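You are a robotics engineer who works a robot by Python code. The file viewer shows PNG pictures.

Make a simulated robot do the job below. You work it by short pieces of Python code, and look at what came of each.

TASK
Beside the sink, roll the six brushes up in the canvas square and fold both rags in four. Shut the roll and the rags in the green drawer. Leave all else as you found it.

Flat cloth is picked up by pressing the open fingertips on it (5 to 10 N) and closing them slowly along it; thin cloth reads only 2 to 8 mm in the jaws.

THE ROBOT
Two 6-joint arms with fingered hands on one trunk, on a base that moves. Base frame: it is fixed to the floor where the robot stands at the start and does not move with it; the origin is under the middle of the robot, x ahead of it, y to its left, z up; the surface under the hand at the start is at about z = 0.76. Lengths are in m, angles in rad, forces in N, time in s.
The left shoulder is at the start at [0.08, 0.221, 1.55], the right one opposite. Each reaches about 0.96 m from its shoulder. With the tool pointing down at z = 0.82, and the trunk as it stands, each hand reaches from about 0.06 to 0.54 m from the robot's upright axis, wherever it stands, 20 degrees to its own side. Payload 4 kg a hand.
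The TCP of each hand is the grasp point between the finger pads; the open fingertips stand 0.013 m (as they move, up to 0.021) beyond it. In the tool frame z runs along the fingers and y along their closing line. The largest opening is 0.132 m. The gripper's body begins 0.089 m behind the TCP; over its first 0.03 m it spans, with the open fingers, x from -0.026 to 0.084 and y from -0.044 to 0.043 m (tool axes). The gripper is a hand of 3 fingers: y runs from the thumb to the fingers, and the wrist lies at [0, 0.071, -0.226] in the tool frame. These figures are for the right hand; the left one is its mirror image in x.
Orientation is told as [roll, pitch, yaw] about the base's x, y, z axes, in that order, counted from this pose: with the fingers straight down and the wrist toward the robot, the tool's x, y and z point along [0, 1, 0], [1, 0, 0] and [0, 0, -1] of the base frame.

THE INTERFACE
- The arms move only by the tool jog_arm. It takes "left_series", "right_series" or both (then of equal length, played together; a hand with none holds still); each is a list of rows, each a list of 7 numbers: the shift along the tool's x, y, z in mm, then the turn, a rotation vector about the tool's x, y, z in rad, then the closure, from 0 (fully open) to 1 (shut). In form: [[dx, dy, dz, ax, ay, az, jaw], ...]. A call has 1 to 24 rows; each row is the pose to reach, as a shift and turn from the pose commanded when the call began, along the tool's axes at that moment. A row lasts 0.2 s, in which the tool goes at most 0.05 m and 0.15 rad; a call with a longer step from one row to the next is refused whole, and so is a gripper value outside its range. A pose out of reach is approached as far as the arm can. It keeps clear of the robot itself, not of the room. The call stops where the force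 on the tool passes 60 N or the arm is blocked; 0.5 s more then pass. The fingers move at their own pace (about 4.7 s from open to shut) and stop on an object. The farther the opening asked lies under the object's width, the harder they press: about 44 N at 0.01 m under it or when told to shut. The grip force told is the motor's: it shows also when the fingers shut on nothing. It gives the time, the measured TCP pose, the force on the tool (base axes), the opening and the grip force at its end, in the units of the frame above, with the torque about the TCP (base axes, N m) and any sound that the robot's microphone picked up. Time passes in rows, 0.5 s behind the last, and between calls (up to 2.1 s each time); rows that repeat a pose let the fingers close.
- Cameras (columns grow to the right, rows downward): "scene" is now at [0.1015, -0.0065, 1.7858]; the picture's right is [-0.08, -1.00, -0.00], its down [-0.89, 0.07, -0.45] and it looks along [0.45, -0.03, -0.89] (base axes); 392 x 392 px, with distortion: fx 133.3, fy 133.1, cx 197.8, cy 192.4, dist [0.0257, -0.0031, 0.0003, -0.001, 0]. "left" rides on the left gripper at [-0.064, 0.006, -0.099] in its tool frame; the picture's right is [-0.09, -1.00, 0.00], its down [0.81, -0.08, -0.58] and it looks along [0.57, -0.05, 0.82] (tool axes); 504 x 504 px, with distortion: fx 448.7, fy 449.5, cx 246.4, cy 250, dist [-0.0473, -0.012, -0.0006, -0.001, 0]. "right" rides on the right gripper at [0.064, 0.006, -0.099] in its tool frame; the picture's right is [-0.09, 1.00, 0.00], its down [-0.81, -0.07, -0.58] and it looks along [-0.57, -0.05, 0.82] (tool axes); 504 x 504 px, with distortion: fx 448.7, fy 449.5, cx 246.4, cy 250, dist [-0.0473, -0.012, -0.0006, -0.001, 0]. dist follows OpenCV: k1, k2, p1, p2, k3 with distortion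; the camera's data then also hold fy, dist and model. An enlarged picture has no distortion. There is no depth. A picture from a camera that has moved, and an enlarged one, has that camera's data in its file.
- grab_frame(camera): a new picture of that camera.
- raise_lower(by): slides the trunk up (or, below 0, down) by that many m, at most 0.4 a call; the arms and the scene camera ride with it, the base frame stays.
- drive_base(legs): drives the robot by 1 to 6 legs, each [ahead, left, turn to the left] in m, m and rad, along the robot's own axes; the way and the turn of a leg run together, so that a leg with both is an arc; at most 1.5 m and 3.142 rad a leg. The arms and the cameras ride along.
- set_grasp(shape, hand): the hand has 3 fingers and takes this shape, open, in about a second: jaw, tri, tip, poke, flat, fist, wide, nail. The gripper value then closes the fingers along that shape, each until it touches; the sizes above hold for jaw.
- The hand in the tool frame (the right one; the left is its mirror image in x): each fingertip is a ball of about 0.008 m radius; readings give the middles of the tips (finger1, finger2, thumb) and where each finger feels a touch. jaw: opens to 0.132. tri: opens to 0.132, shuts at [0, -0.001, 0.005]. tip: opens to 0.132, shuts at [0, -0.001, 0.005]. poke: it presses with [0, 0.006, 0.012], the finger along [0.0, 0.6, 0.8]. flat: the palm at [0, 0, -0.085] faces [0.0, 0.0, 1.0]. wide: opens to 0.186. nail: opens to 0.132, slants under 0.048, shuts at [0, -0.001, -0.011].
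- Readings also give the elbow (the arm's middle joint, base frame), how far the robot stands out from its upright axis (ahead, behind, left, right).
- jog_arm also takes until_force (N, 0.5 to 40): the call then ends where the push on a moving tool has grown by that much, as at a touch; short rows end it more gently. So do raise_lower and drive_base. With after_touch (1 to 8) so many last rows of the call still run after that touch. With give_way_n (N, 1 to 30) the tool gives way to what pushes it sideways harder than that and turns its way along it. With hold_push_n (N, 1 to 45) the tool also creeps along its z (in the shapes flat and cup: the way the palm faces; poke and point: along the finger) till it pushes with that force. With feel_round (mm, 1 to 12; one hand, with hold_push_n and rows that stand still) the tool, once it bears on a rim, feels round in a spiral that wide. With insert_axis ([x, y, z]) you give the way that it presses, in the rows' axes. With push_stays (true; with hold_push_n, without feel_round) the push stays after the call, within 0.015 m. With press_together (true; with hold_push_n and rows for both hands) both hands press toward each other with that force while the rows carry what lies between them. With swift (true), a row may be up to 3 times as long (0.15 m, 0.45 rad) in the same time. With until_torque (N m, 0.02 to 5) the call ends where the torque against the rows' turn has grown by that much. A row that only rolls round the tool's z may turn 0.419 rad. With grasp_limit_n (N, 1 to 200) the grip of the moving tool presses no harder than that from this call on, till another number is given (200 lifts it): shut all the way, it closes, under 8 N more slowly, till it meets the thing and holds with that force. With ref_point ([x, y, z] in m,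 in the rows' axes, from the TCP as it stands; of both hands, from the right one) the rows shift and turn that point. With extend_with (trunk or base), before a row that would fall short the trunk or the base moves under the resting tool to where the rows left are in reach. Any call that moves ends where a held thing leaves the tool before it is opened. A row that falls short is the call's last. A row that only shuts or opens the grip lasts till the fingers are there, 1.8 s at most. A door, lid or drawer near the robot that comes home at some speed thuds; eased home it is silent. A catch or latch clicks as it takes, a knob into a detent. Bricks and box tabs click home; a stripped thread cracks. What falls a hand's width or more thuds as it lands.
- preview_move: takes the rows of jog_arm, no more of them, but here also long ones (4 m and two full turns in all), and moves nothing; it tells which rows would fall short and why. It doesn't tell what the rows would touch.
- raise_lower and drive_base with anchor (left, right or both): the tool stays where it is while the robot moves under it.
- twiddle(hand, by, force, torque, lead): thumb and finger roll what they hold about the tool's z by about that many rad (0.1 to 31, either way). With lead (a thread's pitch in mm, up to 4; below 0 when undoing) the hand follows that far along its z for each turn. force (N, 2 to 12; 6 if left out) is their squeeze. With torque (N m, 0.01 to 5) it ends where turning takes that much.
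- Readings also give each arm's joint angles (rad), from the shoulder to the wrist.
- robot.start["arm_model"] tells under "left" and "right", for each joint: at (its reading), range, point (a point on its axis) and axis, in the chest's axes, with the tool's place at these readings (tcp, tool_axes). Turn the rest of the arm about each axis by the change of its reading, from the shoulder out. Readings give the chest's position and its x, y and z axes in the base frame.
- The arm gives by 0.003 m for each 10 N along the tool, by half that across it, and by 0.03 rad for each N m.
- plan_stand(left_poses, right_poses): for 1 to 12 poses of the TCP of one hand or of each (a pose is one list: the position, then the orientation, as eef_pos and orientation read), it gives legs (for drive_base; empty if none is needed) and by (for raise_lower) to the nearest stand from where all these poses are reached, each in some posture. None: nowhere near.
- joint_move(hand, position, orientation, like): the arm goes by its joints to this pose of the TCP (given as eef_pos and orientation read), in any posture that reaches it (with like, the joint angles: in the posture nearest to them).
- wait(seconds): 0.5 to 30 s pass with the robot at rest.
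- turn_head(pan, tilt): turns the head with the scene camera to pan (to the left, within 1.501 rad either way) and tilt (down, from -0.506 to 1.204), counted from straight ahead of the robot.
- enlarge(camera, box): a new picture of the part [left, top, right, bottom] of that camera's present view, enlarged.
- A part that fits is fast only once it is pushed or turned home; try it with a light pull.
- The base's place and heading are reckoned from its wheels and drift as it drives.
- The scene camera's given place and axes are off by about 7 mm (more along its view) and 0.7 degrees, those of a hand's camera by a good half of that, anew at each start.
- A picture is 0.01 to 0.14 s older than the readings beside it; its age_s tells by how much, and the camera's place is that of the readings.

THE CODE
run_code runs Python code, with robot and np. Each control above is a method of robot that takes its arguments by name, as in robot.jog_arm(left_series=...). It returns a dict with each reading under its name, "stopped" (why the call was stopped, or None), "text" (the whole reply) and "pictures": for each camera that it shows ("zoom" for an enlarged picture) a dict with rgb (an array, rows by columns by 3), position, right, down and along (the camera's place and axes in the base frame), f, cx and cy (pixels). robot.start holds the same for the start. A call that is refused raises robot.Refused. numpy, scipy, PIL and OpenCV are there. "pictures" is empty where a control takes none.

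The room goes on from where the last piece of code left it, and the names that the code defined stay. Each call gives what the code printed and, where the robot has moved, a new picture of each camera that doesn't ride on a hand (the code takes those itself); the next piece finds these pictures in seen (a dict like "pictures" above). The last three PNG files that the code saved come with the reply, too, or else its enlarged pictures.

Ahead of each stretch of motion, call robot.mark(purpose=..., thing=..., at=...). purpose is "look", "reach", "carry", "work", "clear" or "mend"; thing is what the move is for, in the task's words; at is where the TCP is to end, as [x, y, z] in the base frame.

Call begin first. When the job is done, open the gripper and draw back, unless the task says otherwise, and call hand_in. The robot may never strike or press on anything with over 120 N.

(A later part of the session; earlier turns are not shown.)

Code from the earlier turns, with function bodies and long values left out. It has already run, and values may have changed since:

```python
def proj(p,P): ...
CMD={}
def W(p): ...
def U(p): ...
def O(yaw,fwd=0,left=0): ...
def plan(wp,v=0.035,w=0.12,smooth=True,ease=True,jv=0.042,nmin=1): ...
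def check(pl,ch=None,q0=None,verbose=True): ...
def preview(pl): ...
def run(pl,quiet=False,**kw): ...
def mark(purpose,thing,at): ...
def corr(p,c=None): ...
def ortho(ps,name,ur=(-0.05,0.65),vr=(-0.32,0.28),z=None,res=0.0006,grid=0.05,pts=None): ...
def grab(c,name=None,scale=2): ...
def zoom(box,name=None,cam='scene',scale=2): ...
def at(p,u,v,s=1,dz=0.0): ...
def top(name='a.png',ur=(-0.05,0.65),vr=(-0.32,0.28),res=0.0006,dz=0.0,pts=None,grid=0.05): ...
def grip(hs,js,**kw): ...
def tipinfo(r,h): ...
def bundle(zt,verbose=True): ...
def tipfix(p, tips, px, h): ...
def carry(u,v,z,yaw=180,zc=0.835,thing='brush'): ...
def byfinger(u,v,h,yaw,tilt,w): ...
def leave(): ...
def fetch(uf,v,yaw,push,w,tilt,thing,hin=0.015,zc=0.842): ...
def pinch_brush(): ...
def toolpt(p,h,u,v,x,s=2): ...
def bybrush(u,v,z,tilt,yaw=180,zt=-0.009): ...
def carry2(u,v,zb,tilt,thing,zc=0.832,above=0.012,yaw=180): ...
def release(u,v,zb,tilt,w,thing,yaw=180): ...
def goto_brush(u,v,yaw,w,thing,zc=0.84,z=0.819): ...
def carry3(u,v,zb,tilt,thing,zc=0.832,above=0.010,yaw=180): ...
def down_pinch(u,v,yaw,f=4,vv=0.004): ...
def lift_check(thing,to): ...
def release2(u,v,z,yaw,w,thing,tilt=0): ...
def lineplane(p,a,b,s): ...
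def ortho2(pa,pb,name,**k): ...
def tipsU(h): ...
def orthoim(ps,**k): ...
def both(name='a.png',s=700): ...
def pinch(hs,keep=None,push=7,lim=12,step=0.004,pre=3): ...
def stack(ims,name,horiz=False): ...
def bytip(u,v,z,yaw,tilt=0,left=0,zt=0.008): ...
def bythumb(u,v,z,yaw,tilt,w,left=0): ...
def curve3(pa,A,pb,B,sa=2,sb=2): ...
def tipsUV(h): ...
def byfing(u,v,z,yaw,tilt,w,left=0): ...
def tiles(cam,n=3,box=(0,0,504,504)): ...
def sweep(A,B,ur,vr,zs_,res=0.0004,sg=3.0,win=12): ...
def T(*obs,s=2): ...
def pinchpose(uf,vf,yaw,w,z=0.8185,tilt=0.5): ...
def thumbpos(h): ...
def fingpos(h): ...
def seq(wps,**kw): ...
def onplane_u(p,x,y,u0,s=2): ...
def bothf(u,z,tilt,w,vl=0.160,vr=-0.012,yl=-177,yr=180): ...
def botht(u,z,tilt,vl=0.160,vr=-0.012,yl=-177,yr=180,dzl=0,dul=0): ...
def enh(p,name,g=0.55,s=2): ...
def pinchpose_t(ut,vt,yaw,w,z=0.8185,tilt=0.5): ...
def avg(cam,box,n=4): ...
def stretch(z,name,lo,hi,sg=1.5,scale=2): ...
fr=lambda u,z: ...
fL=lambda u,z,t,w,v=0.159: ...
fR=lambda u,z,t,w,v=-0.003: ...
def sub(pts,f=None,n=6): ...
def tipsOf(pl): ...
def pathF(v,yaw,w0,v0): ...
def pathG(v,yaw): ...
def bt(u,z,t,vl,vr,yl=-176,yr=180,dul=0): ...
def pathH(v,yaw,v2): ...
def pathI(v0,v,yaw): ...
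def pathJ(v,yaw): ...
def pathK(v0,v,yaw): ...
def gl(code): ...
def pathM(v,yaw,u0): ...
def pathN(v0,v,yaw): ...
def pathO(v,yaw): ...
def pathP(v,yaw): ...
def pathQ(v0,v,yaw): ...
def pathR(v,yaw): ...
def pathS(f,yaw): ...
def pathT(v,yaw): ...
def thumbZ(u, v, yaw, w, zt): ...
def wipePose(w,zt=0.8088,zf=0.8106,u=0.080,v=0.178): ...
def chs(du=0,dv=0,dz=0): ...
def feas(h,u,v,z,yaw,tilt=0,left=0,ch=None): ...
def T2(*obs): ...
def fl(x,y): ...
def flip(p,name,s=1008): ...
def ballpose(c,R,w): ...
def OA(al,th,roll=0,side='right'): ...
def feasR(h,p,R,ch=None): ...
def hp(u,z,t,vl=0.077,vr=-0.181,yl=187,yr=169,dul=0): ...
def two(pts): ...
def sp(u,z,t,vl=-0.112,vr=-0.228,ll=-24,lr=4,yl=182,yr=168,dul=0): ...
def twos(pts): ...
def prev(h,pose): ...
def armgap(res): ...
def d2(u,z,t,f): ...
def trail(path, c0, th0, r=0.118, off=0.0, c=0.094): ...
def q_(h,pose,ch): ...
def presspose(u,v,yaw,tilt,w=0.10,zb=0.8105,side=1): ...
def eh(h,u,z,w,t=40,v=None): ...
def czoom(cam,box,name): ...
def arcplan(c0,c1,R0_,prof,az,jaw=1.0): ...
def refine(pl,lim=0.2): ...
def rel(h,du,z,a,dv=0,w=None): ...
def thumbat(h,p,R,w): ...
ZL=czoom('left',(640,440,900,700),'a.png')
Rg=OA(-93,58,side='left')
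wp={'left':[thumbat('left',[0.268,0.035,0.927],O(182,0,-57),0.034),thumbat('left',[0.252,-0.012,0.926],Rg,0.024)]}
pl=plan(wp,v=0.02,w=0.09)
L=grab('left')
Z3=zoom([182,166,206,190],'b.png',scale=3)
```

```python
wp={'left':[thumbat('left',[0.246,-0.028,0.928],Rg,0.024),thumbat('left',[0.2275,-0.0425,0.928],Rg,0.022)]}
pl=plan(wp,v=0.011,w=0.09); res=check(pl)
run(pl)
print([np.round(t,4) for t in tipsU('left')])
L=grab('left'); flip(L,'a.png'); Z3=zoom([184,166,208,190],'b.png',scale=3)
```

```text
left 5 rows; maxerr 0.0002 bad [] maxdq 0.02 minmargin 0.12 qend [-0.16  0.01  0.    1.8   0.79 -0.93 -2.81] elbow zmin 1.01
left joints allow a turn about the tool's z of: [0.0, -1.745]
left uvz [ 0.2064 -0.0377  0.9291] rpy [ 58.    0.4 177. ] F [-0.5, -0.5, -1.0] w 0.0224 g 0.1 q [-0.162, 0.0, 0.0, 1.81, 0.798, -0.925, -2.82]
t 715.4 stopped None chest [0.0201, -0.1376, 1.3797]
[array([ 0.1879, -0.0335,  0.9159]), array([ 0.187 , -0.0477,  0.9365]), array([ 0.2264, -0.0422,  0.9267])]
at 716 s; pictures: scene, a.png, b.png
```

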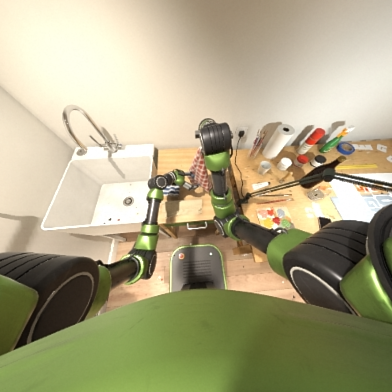

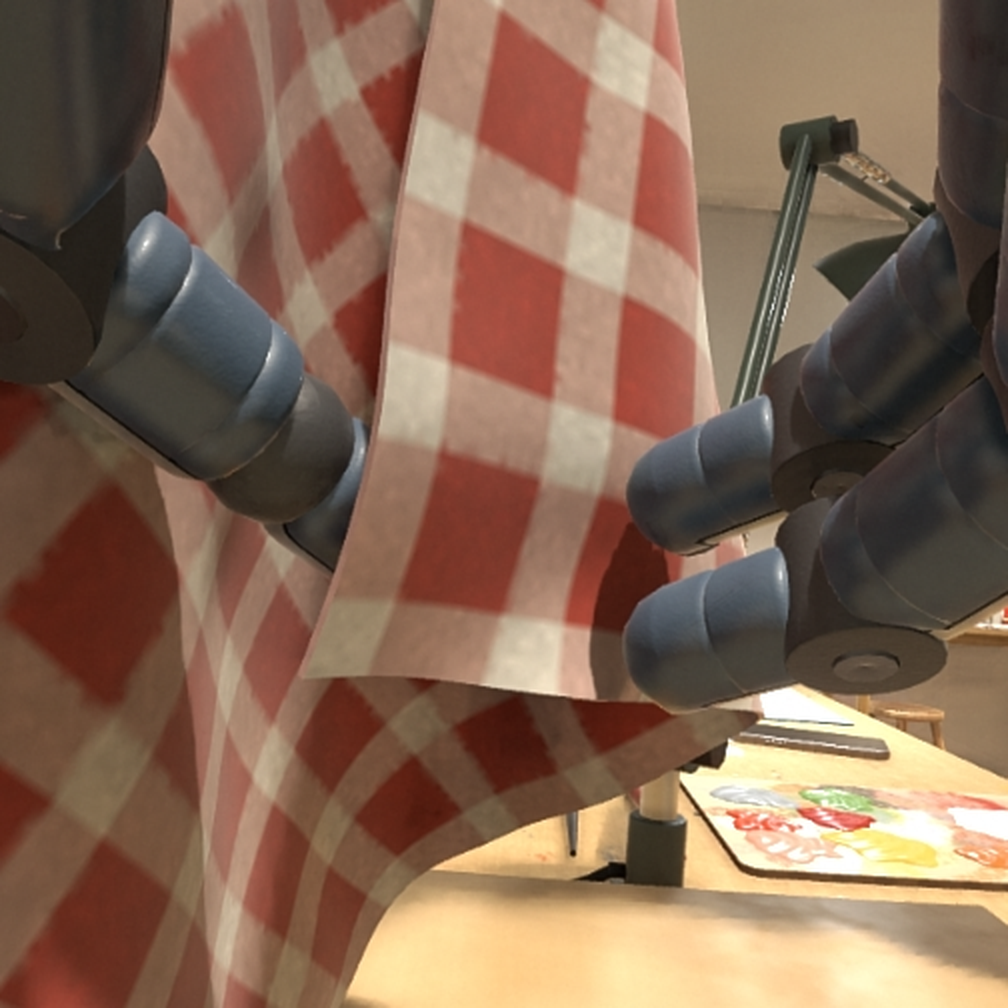

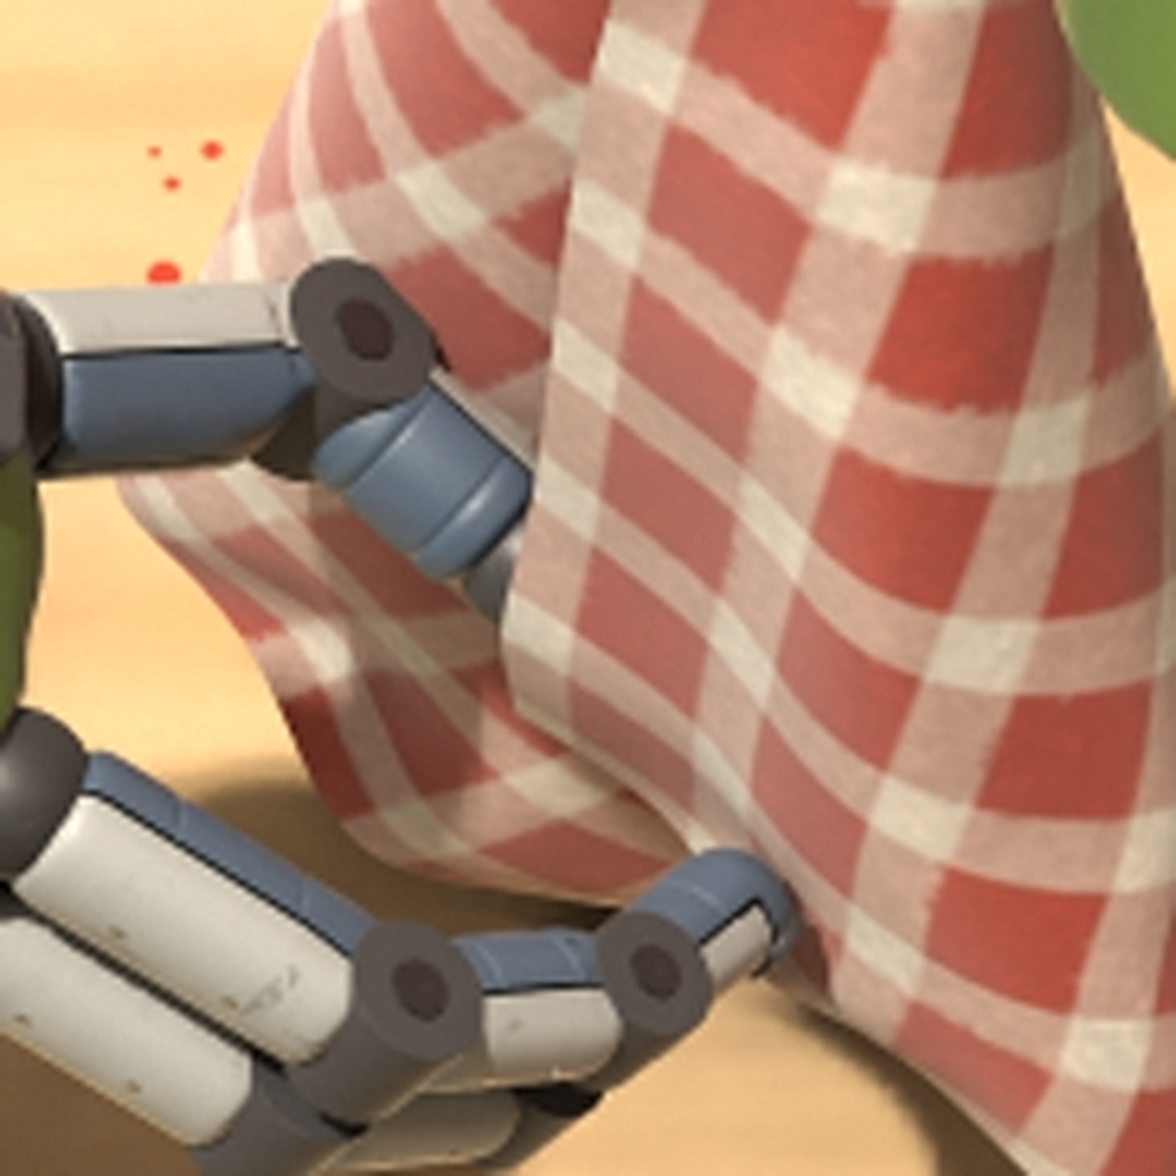

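```python
pl={'left':[ballpose([u,v,0.9275],Rg,w) for u,v,w in [(0.2055,-0.038,0.018),(0.202,-0.033,0.0135),(0.199,-0.028,0.009),(0.1965,-0.024,0.004),(0.195,-0.022,0),(0.195,-0.022,0),(0.195,-0.022,0)]]}
check(pl); r=run(pl,grasp_limit_n=12); tipinfo(r,'left')
L=grab('left'); flip(L,'a.png'); Z3=zoom([184,166,208,190],'b.png',scale=3)
```

```text
left 7 rows; maxerr 0.0001 bad [] maxdq 0.01 minmargin 0.16 qend [-0.12 -0.03  0.    1.84  0.82 -0.97 -2.85] elbow zmin 1.00
left joints allow a turn about the tool's z of: [0.0, -1.745]
left uvz [ 0.1939 -0.0179  0.9286] rpy [ 58.1   0.4 177. ] F [-0.2, -1.4, -1.0] w 0.0067 g 11.8 q [-0.113, -0.04, 0.0, 1.852, 0.833, -0.962, -2.859]
t 718.3 stopped None chest [0.0202, -0.1375, 1.3797]
left tips z-ZT [0.1175, 0.137, 0.128] tool [[-0.0113, 0.0068, 0.0028], [0.0117, 0.0069, 0.0029], [-0.0002, -0.0062, 0.0009]] touch None meanF [-0.43, -1.21, -1.39]
at 718 s; pictures: scene, a.png, b.png
```

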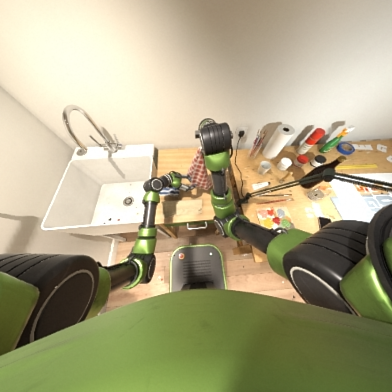

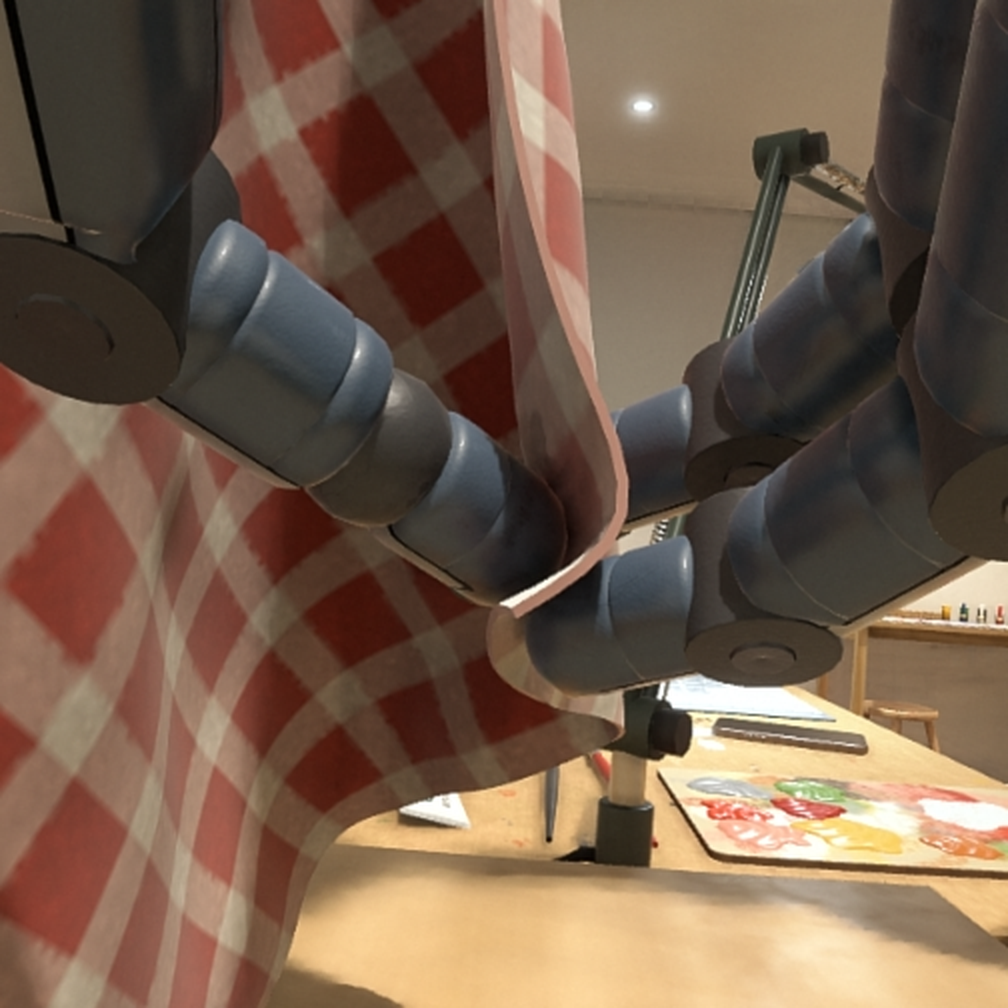

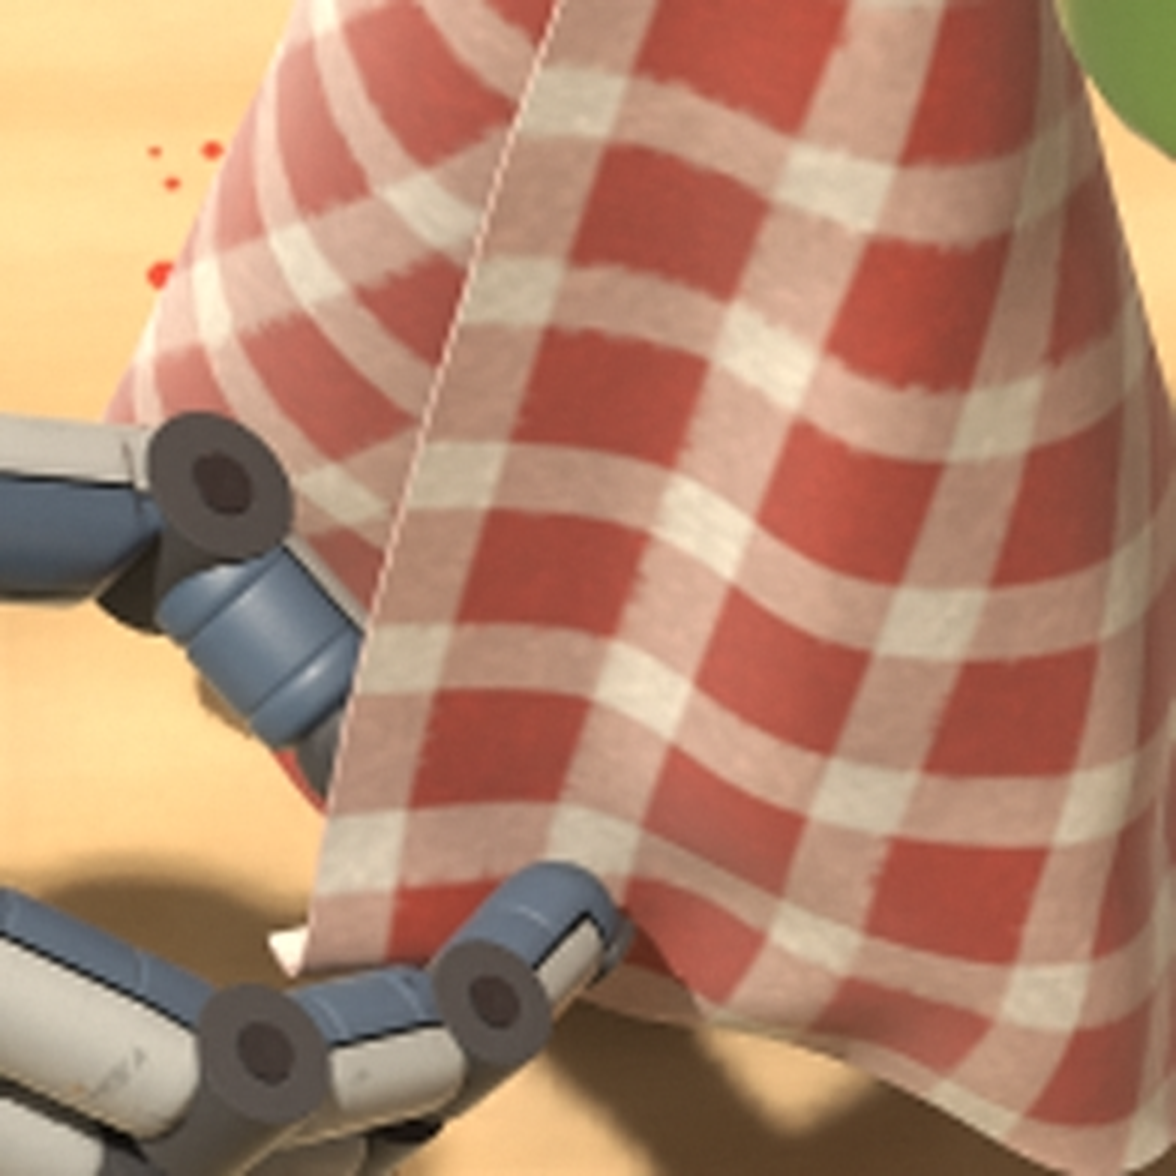

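```python
wp={'left':[(W([0.203,0.012,0.975]),O(182,8,-44),1.0),(W([0.212,0.038,1.06]),O(186,20,-16),1.0),(W([0.215,0.044,1.12]),O(186,26),1.0)],
    'right':[(W([0.24,-0.115,1.17]),O(173,24),1.0),(W([0.23,-0.175,1.152]),O(166,25),1.0),(W([0.215,-0.222,1.12]),O(162,26),1.0)]}
pl=plan(wp,v=0.024,w=0.10); res=check(pl); print(armgap(res)); tx=preview(pl)['text']; print(tx[:30])
print([round(float(np.linalg.norm(a[0]-b[0])),3) for a,b in zip(pl['left'],pl['right'])])
if tx.startswith('every'):
    mark('work','red rag: spread it by two corners',wp['left'][-1][0])
    run(pl)
    L,Rr=grab('left'),grab('right'); flip(L,'a.png'); flip(Rr,'c.png'); Z=zoom([160,125,250,215],'b.png')
```

```text
left 13 rows; maxerr 0.0000 bad [] maxdq 0.13 minmargin 0.19 qend [-0.57  0.23  0.    2.34 -0.59 -1.52 -2.76] elbow zmin 1.00
right 13 rows; maxerr 0.0002 bad [] maxdq 0.05 minmargin 0.02 qend [-0.07  0.14  0.    2.49 -0.26 -1.51 -2.85] elbow zmin 1.01
min wrist dist 0.237
0.237
every row is in reach
left fingertips at the last pose, as now bent (base frame): [[0.525, -0.018, 1.112], [0.53, -0.042, 1.114], [0.537, -0.028, 1.12]]
right fingertips at the last pose, as now bent (base frame): [[0.567, -0.305, 1.111], [0.568, -0.281, 1.112], [0.575, -0.295, 1.117]]
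every row is in reach
left fin
[0.244, 0.241, 0.238, 0.235, 0.232, 0.23, 0.229, 0.229, 0.231, 0.237, 0.245, 0.258, 0.266]
left joints allow a turn about the tool's z of: [0.175, -1.047] | right joints allow a turn about the tool's z of: [1.047, -0.175]
left uvz [0.2122 0.0434 1.1191] rpy [   3.2   25.9 -173.2] F [0.3, 1.3, -0.2] w 0.0045 g 11.7 q [-0.574, 0.22, 0.0, 2.361, -0.586, -1.527, -2.758]
right uvz [ 0.2153 -0.2236  1.12  ] rpy [ -8.4  24.5 160.2] F [-1.1, 2.2, 0.0] w 0.0 g 11.6 q [-0.079, 0.138, 0.0, 2.498, -0.267, -1.518, -2.854]
t 722.0 stopped None chest [0.0202, -0.1387, 1.3797]
at 723 s; pictures: scene, a.png, c.png, b.png
```

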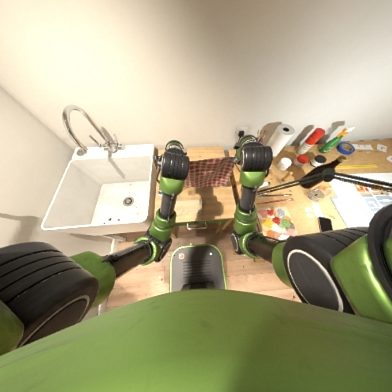

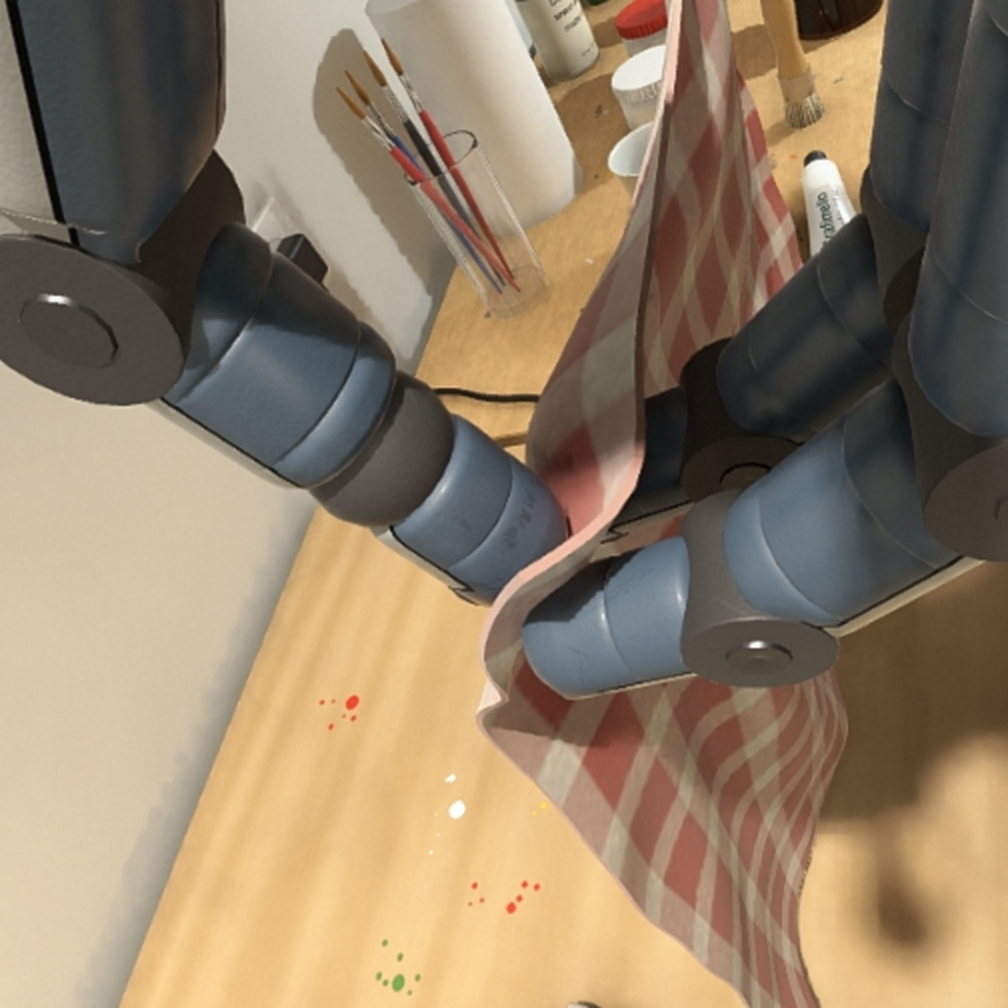

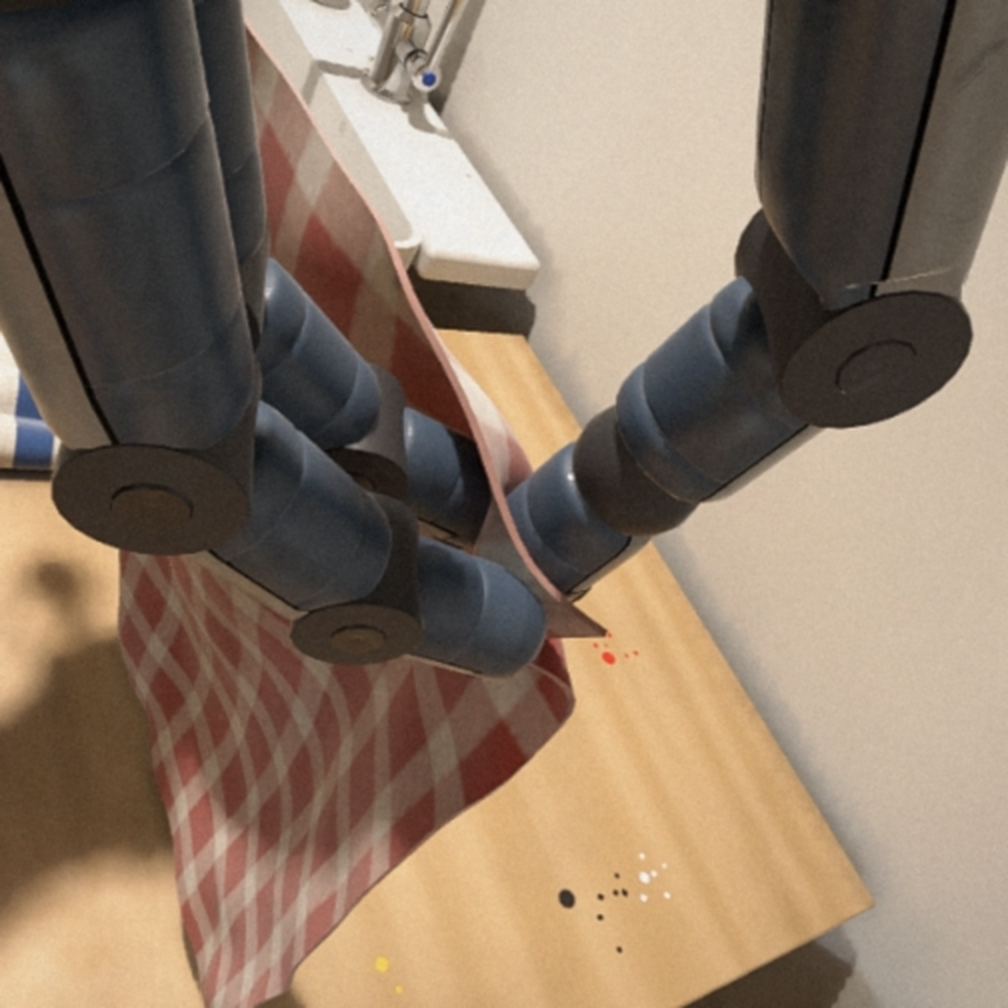

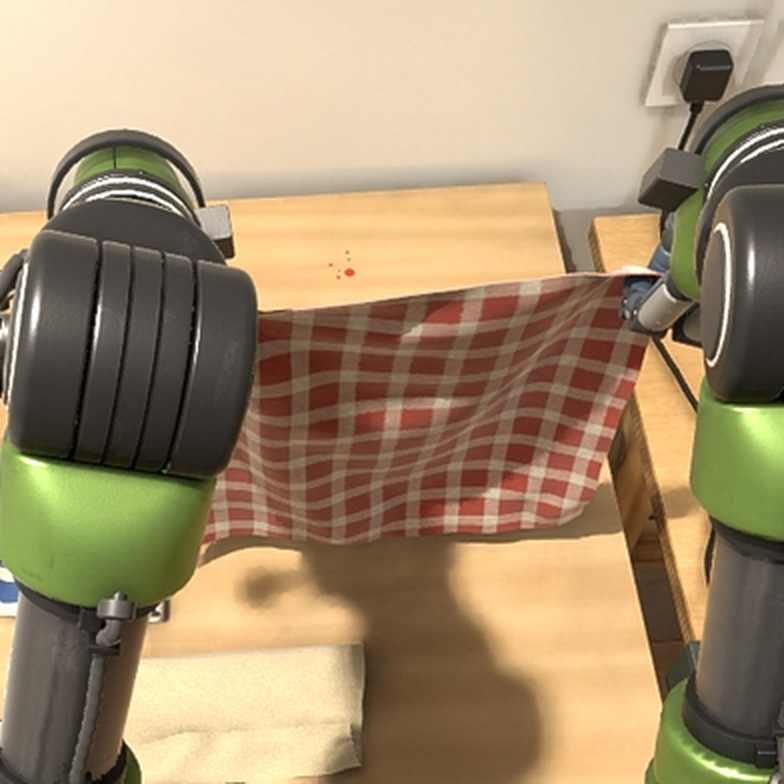

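```python
Z2=zoom([180,170,232,196],'b.png',scale=3); Rr=grab('right'); flip(Rr,'a.png')
print([np.round(at(Z,*p,2,0.015),3) for p in [(205,545),(350,545),(560,527),(582,505)]])
```

```text
[array([0.239, 0.053, 0.815]), array([ 0.23 , -0.059,  0.815]), array([ 0.234, -0.224,  0.815]), array([ 0.252, -0.245,  0.815])]
at 723 s; pictures: b.png, a.png
```

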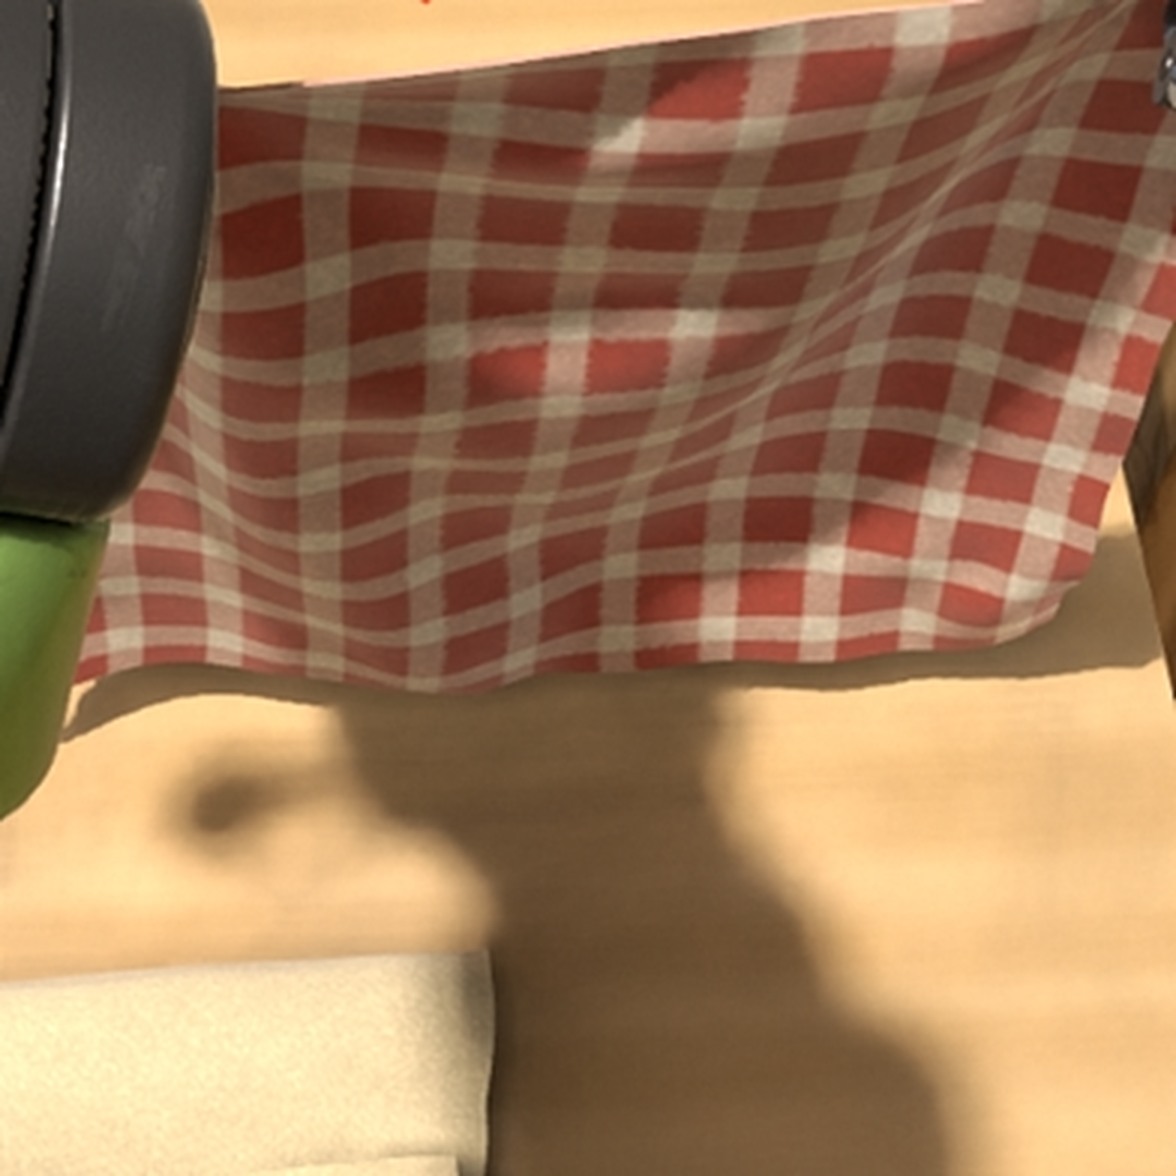

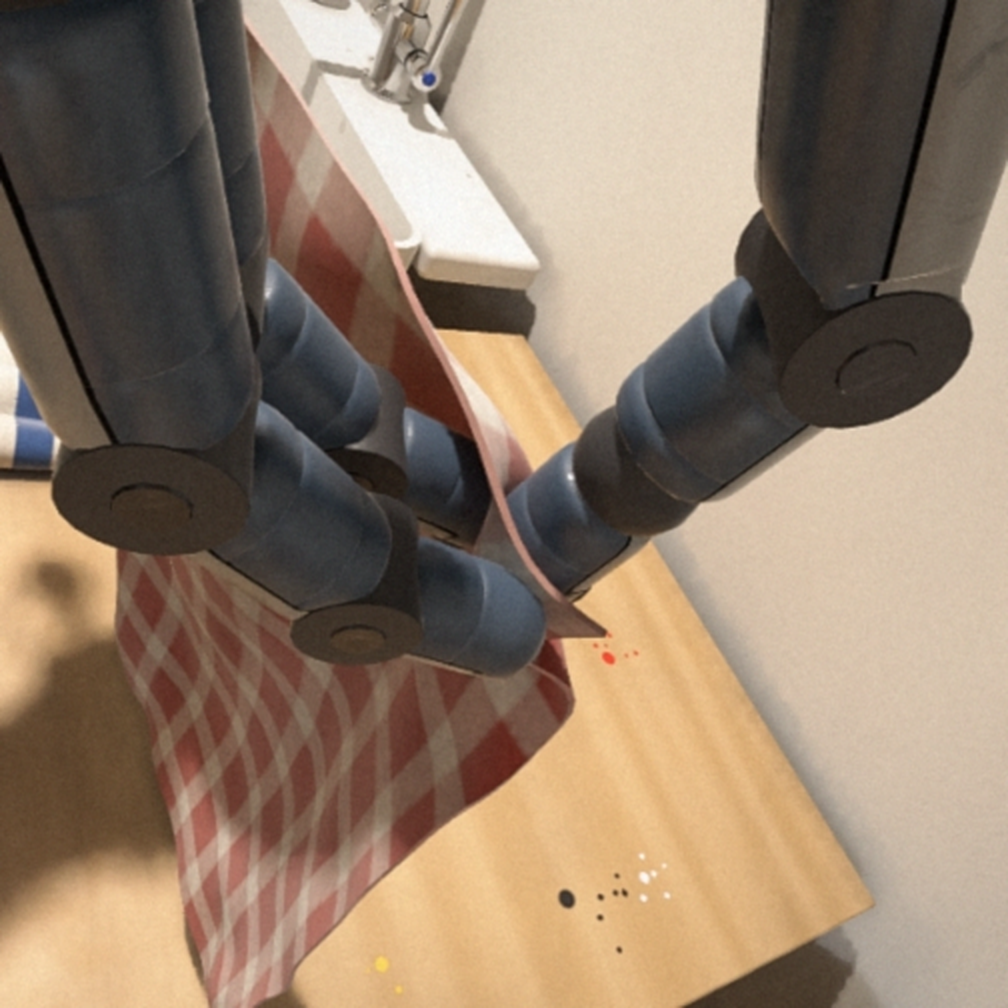

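```python
def tw(u,z,t,vl=0.046,vr=-0.228,yl=186,yr=162,dul=0.002,dzl=-0.003): return (W([u+dul,vl,z+dzl]),O(yl,t),1.0),(W([u,vr,z]),O(yr,t),1.0)
def tws(P): return {'left':[a for a,b in P],'right':[b for a,b in P]}
wp=tws([tw(0.228,1.106,26),tw(0.262,1.096,24),tw(0.295,1.088,23),tw(0.32,1.079,22)])
pl=plan(wp,v=0.017,w=0.10); res=check(pl)
mark('work','red rag: lay it down and fold it in half',W([0.39,0.046,0.96]))
run(pl)
Z=zoom([165,130,245,210],'b.png'); Rr=grab('right'); flip(Rr,'a.png')
```

```text
left 9 rows; maxerr 0.0001 bad [] maxdq 0.05 minmargin 0.24 qend [-0.42  0.38  0.    1.97 -0.45 -1.35 -2.74] elbow zmin 1.02
right 9 rows; maxerr 0.0002 bad [] maxdq 0.05 minmargin 0.09 qend [-0.04  0.31  0.    2.1  -0.24 -1.36 -2.83] elbow zmin 1.01
min wrist dist 0.240
left joints allow a turn about the tool's z of: [0.175, -1.222] | right joints allow a turn about the tool's z of: [1.222, -0.175]
left uvz [0.3203 0.0461 1.0749] rpy [   2.6   22.3 -173.4] F [0.8, 0.1, 0.8] w 0.0045 g 12.2 q [-0.421, 0.361, 0.0, 1.998, -0.452, -1.349, -2.738]
right uvz [ 0.3208 -0.2296  1.0784] rpy [ -7.3  20.8 160.7] F [-0.9, 2.3, -0.1] w 0.0 g 11.4 q [-0.04, 0.305, 0.0, 2.112, -0.232, -1.367, -2.831]
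t 725.7 stopped None chest [0.0213, -0.1385, 1.3797]
at 726 s; pictures: scene, b.png, a.png
```

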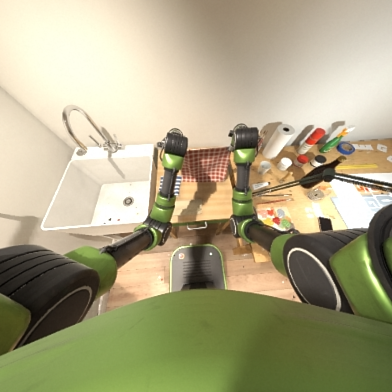

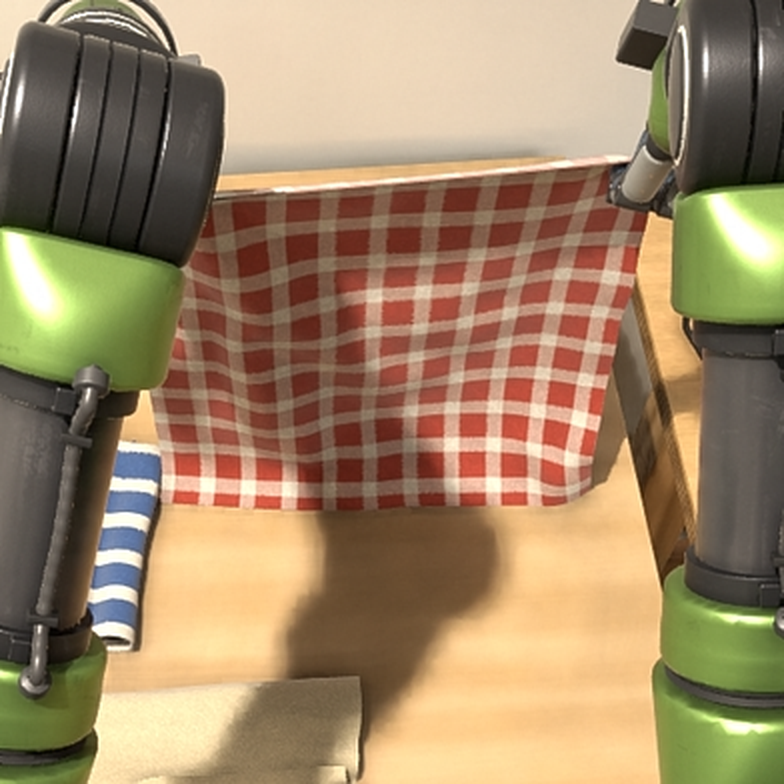

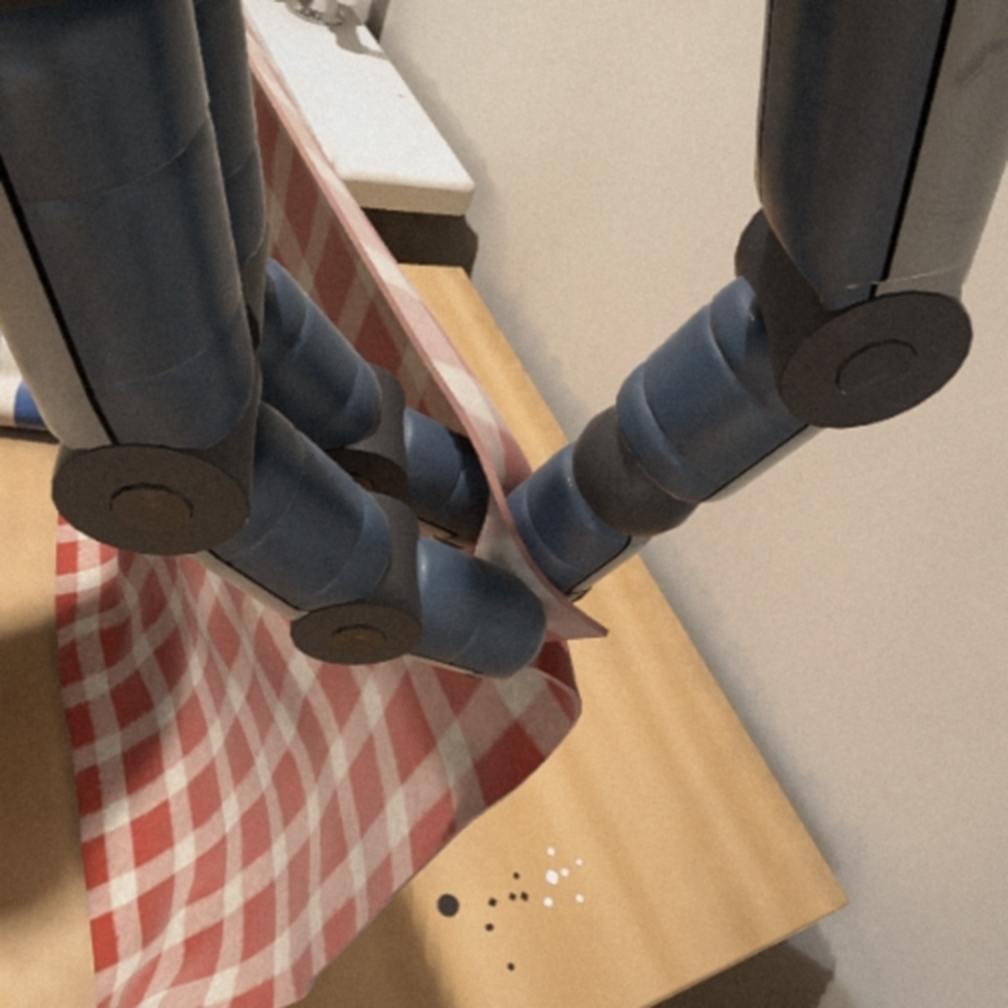

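```python
Z2=zoom([214,172,232,190],'b.png',scale=2)
print([np.round(at(Z,*p,2,0.002),3) for p in [(163,502),(350,509),(560,505),(590,487)]])
```

```text
[array([0.299, 0.066, 0.802]), array([ 0.282, -0.068,  0.802]), array([ 0.274, -0.218,  0.802]), array([ 0.287, -0.242,  0.802])]
at 726 s; pictures: b.png
```

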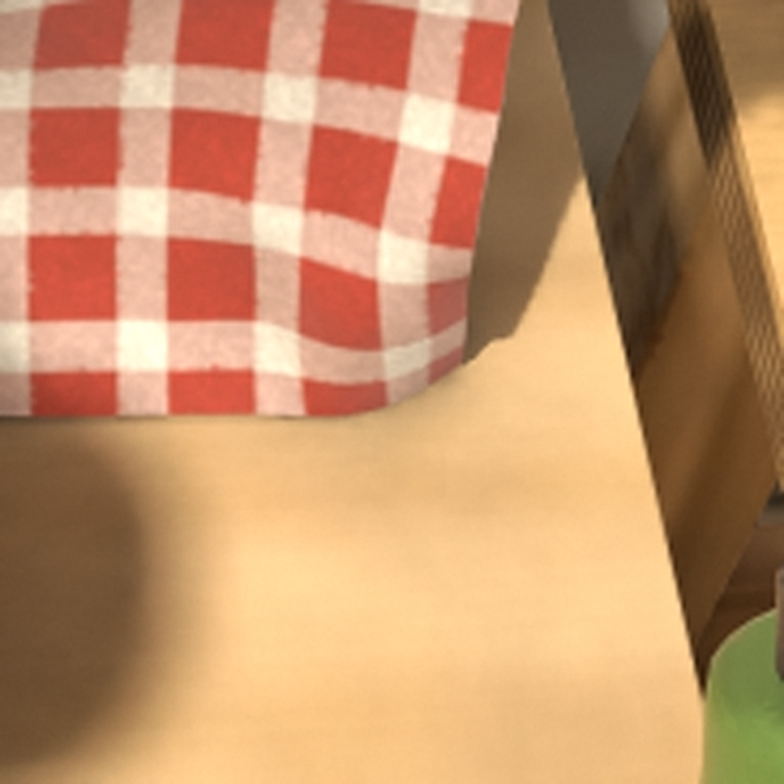

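```python
wp=tws([tw(0.355,1.035,18,vl=0.042,vr=-0.232,dul=0.016),tw(0.388,0.985,14,vl=0.038,vr=-0.236,dul=0.023),tw(0.397,0.955,12,vl=0.037,vr=-0.237,dul=0.024)])
pl=plan(wp,v=0.022,w=0.10); res=check(pl)
run(pl)
Z=zoom([165,130,245,210],'b.png'); ortho([Z],'a.png',ur=(0.15,0.48),vr=(-0.3,0.16),res=0.0005)
```

```text
left 9 rows; maxerr 0.0002 bad [] maxdq 0.09 minmargin 0.26 qend [-0.34  0.57  0.    1.33 -0.38 -1.07 -2.65] elbow zmin 1.05
right 9 rows; maxerr 0.0002 bad [] maxdq 0.07 minmargin 0.18 qend [-0.02  0.43  0.    1.57 -0.23 -1.13 -2.79] elbow zmin 1.04
min wrist dist 0.245
left joints allow a turn about the tool's z of: [0.175, -2.443] | right joints allow a turn about the tool's z of: [1.745, -0.175]
left uvz [0.4197 0.0369 0.9508] rpy [   1.2   12.3 -174.1] F [0.6, 0.5, 0.0] w 0.0045 g 12.0 q [-0.339, 0.548, 0.0, 1.363, -0.382, -1.072, -2.655]
right uvz [ 0.3967 -0.2386  0.9545] rpy [ -3.8  11.2 161.7] F [-0.9, 2.2, 0.0] w 0.0 g 12.1 q [-0.014, 0.422, 0.0, 1.587, -0.227, -1.136, -2.794]
t 728.5 stopped None chest [0.0217, -0.1384, 1.3797]
at 729 s; pictures: scene, b.png, a.png
```

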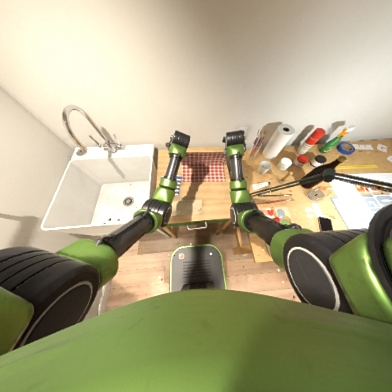

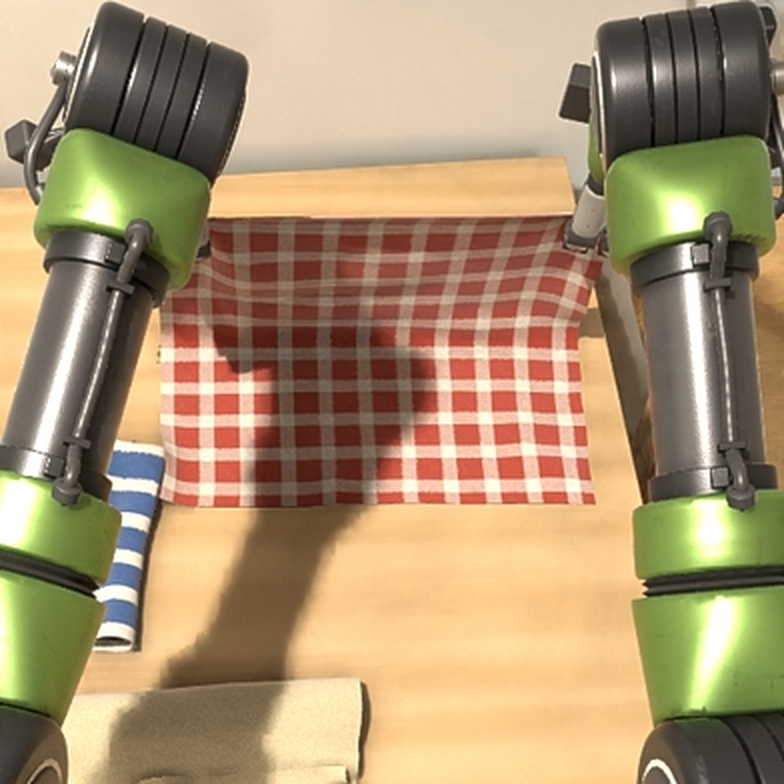

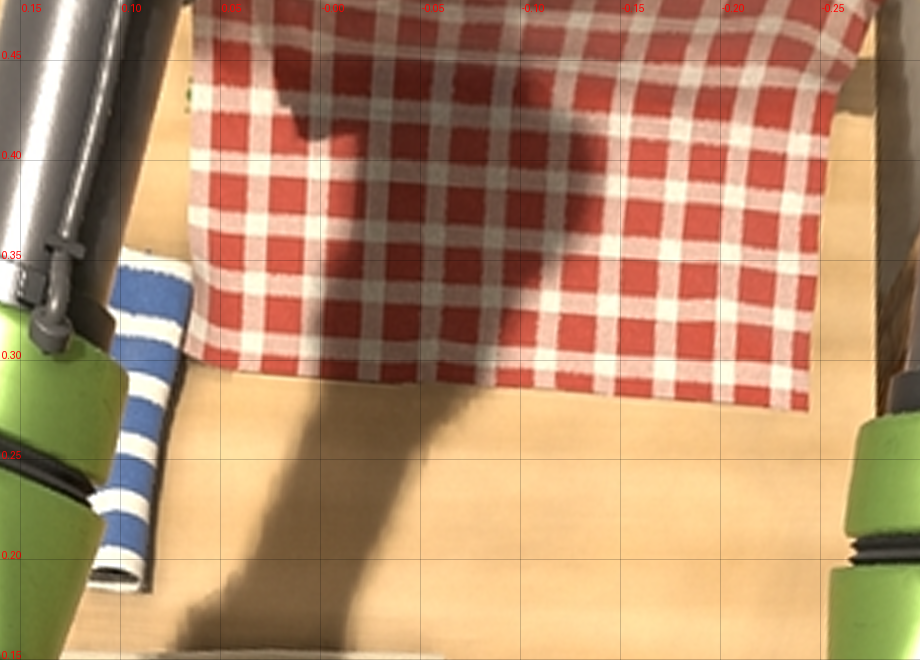

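```python
def d3(du,z,t,f): return tw(0.293+du,z,t,vl=0.037+0.011*f,vr=-0.237+0.010*f,yl=186,yr=162+2*f,dul=0.028,dzl=0)
wp=tws([d3(0.079,0.932,17,0.3),d3(0.032,0.885,26,0.75),d3(0.007,0.848,30,0.95),d3(0,0.827,30,1)])
pl=plan(wp,v=0.018,w=0.10); res=check(pl); print(preview(pl)['text'][:30])
run(pl)
L,Rr=grab('left'),grab('right'); flip(L,'a.png'); flip(Rr,'c.png')
```

```text
left 11 rows; maxerr 0.0002 bad [] maxdq 0.09 minmargin 0.36 qend [-0.44  0.1   0.    1.51 -0.88 -0.64 -2.12] elbow zmin 1.01
right 11 rows; maxerr 0.0000 bad [] maxdq 0.08 minmargin 0.22 qend [-0.04 -0.07  0.    1.71 -0.47 -0.49 -2.48] elbow zmin 1.00
min wrist dist 0.246
every row is in reach
left fingertips at the last pose, as now bent (base frame): [[0.632, -0.002, 0.819], [0.637, -0.025, 0.82], [0.643, -0.011, 0.828]]
right fingertips at the last pose, as now bent (base frame): [[0.644, -0.3, 0.818], [0.646, -0.276, 0.821], [0.653, -0.289, 0.825]]
every row is in reach
left fin
left joints allow a turn about the tool's z of: [0.349, -5.585] | right joints allow a turn about the tool's z of: [5.76, 0.0]
left uvz [0.3198 0.0474 0.8253] rpy [   3.7   30.  -173.1] F [0.5, 1.0, 0.8] w 0.0045 g 12.1 q [-0.44, 0.091, 0.0, 1.52, -0.892, -0.634, -2.108]
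right uvz [ 0.2925 -0.228   0.8263] rpy [ -9.   28.7 161.6] F [-1.1, 2.6, 0.7] w 0.0 g 11.9 q [-0.044, -0.077, 0.0, 1.717, -0.476, -0.487, -2.484]
t 731.6 stopped None chest [0.02, -0.1385, 1.3797]
at 732 s; pictures: scene, a.png, c.png
```

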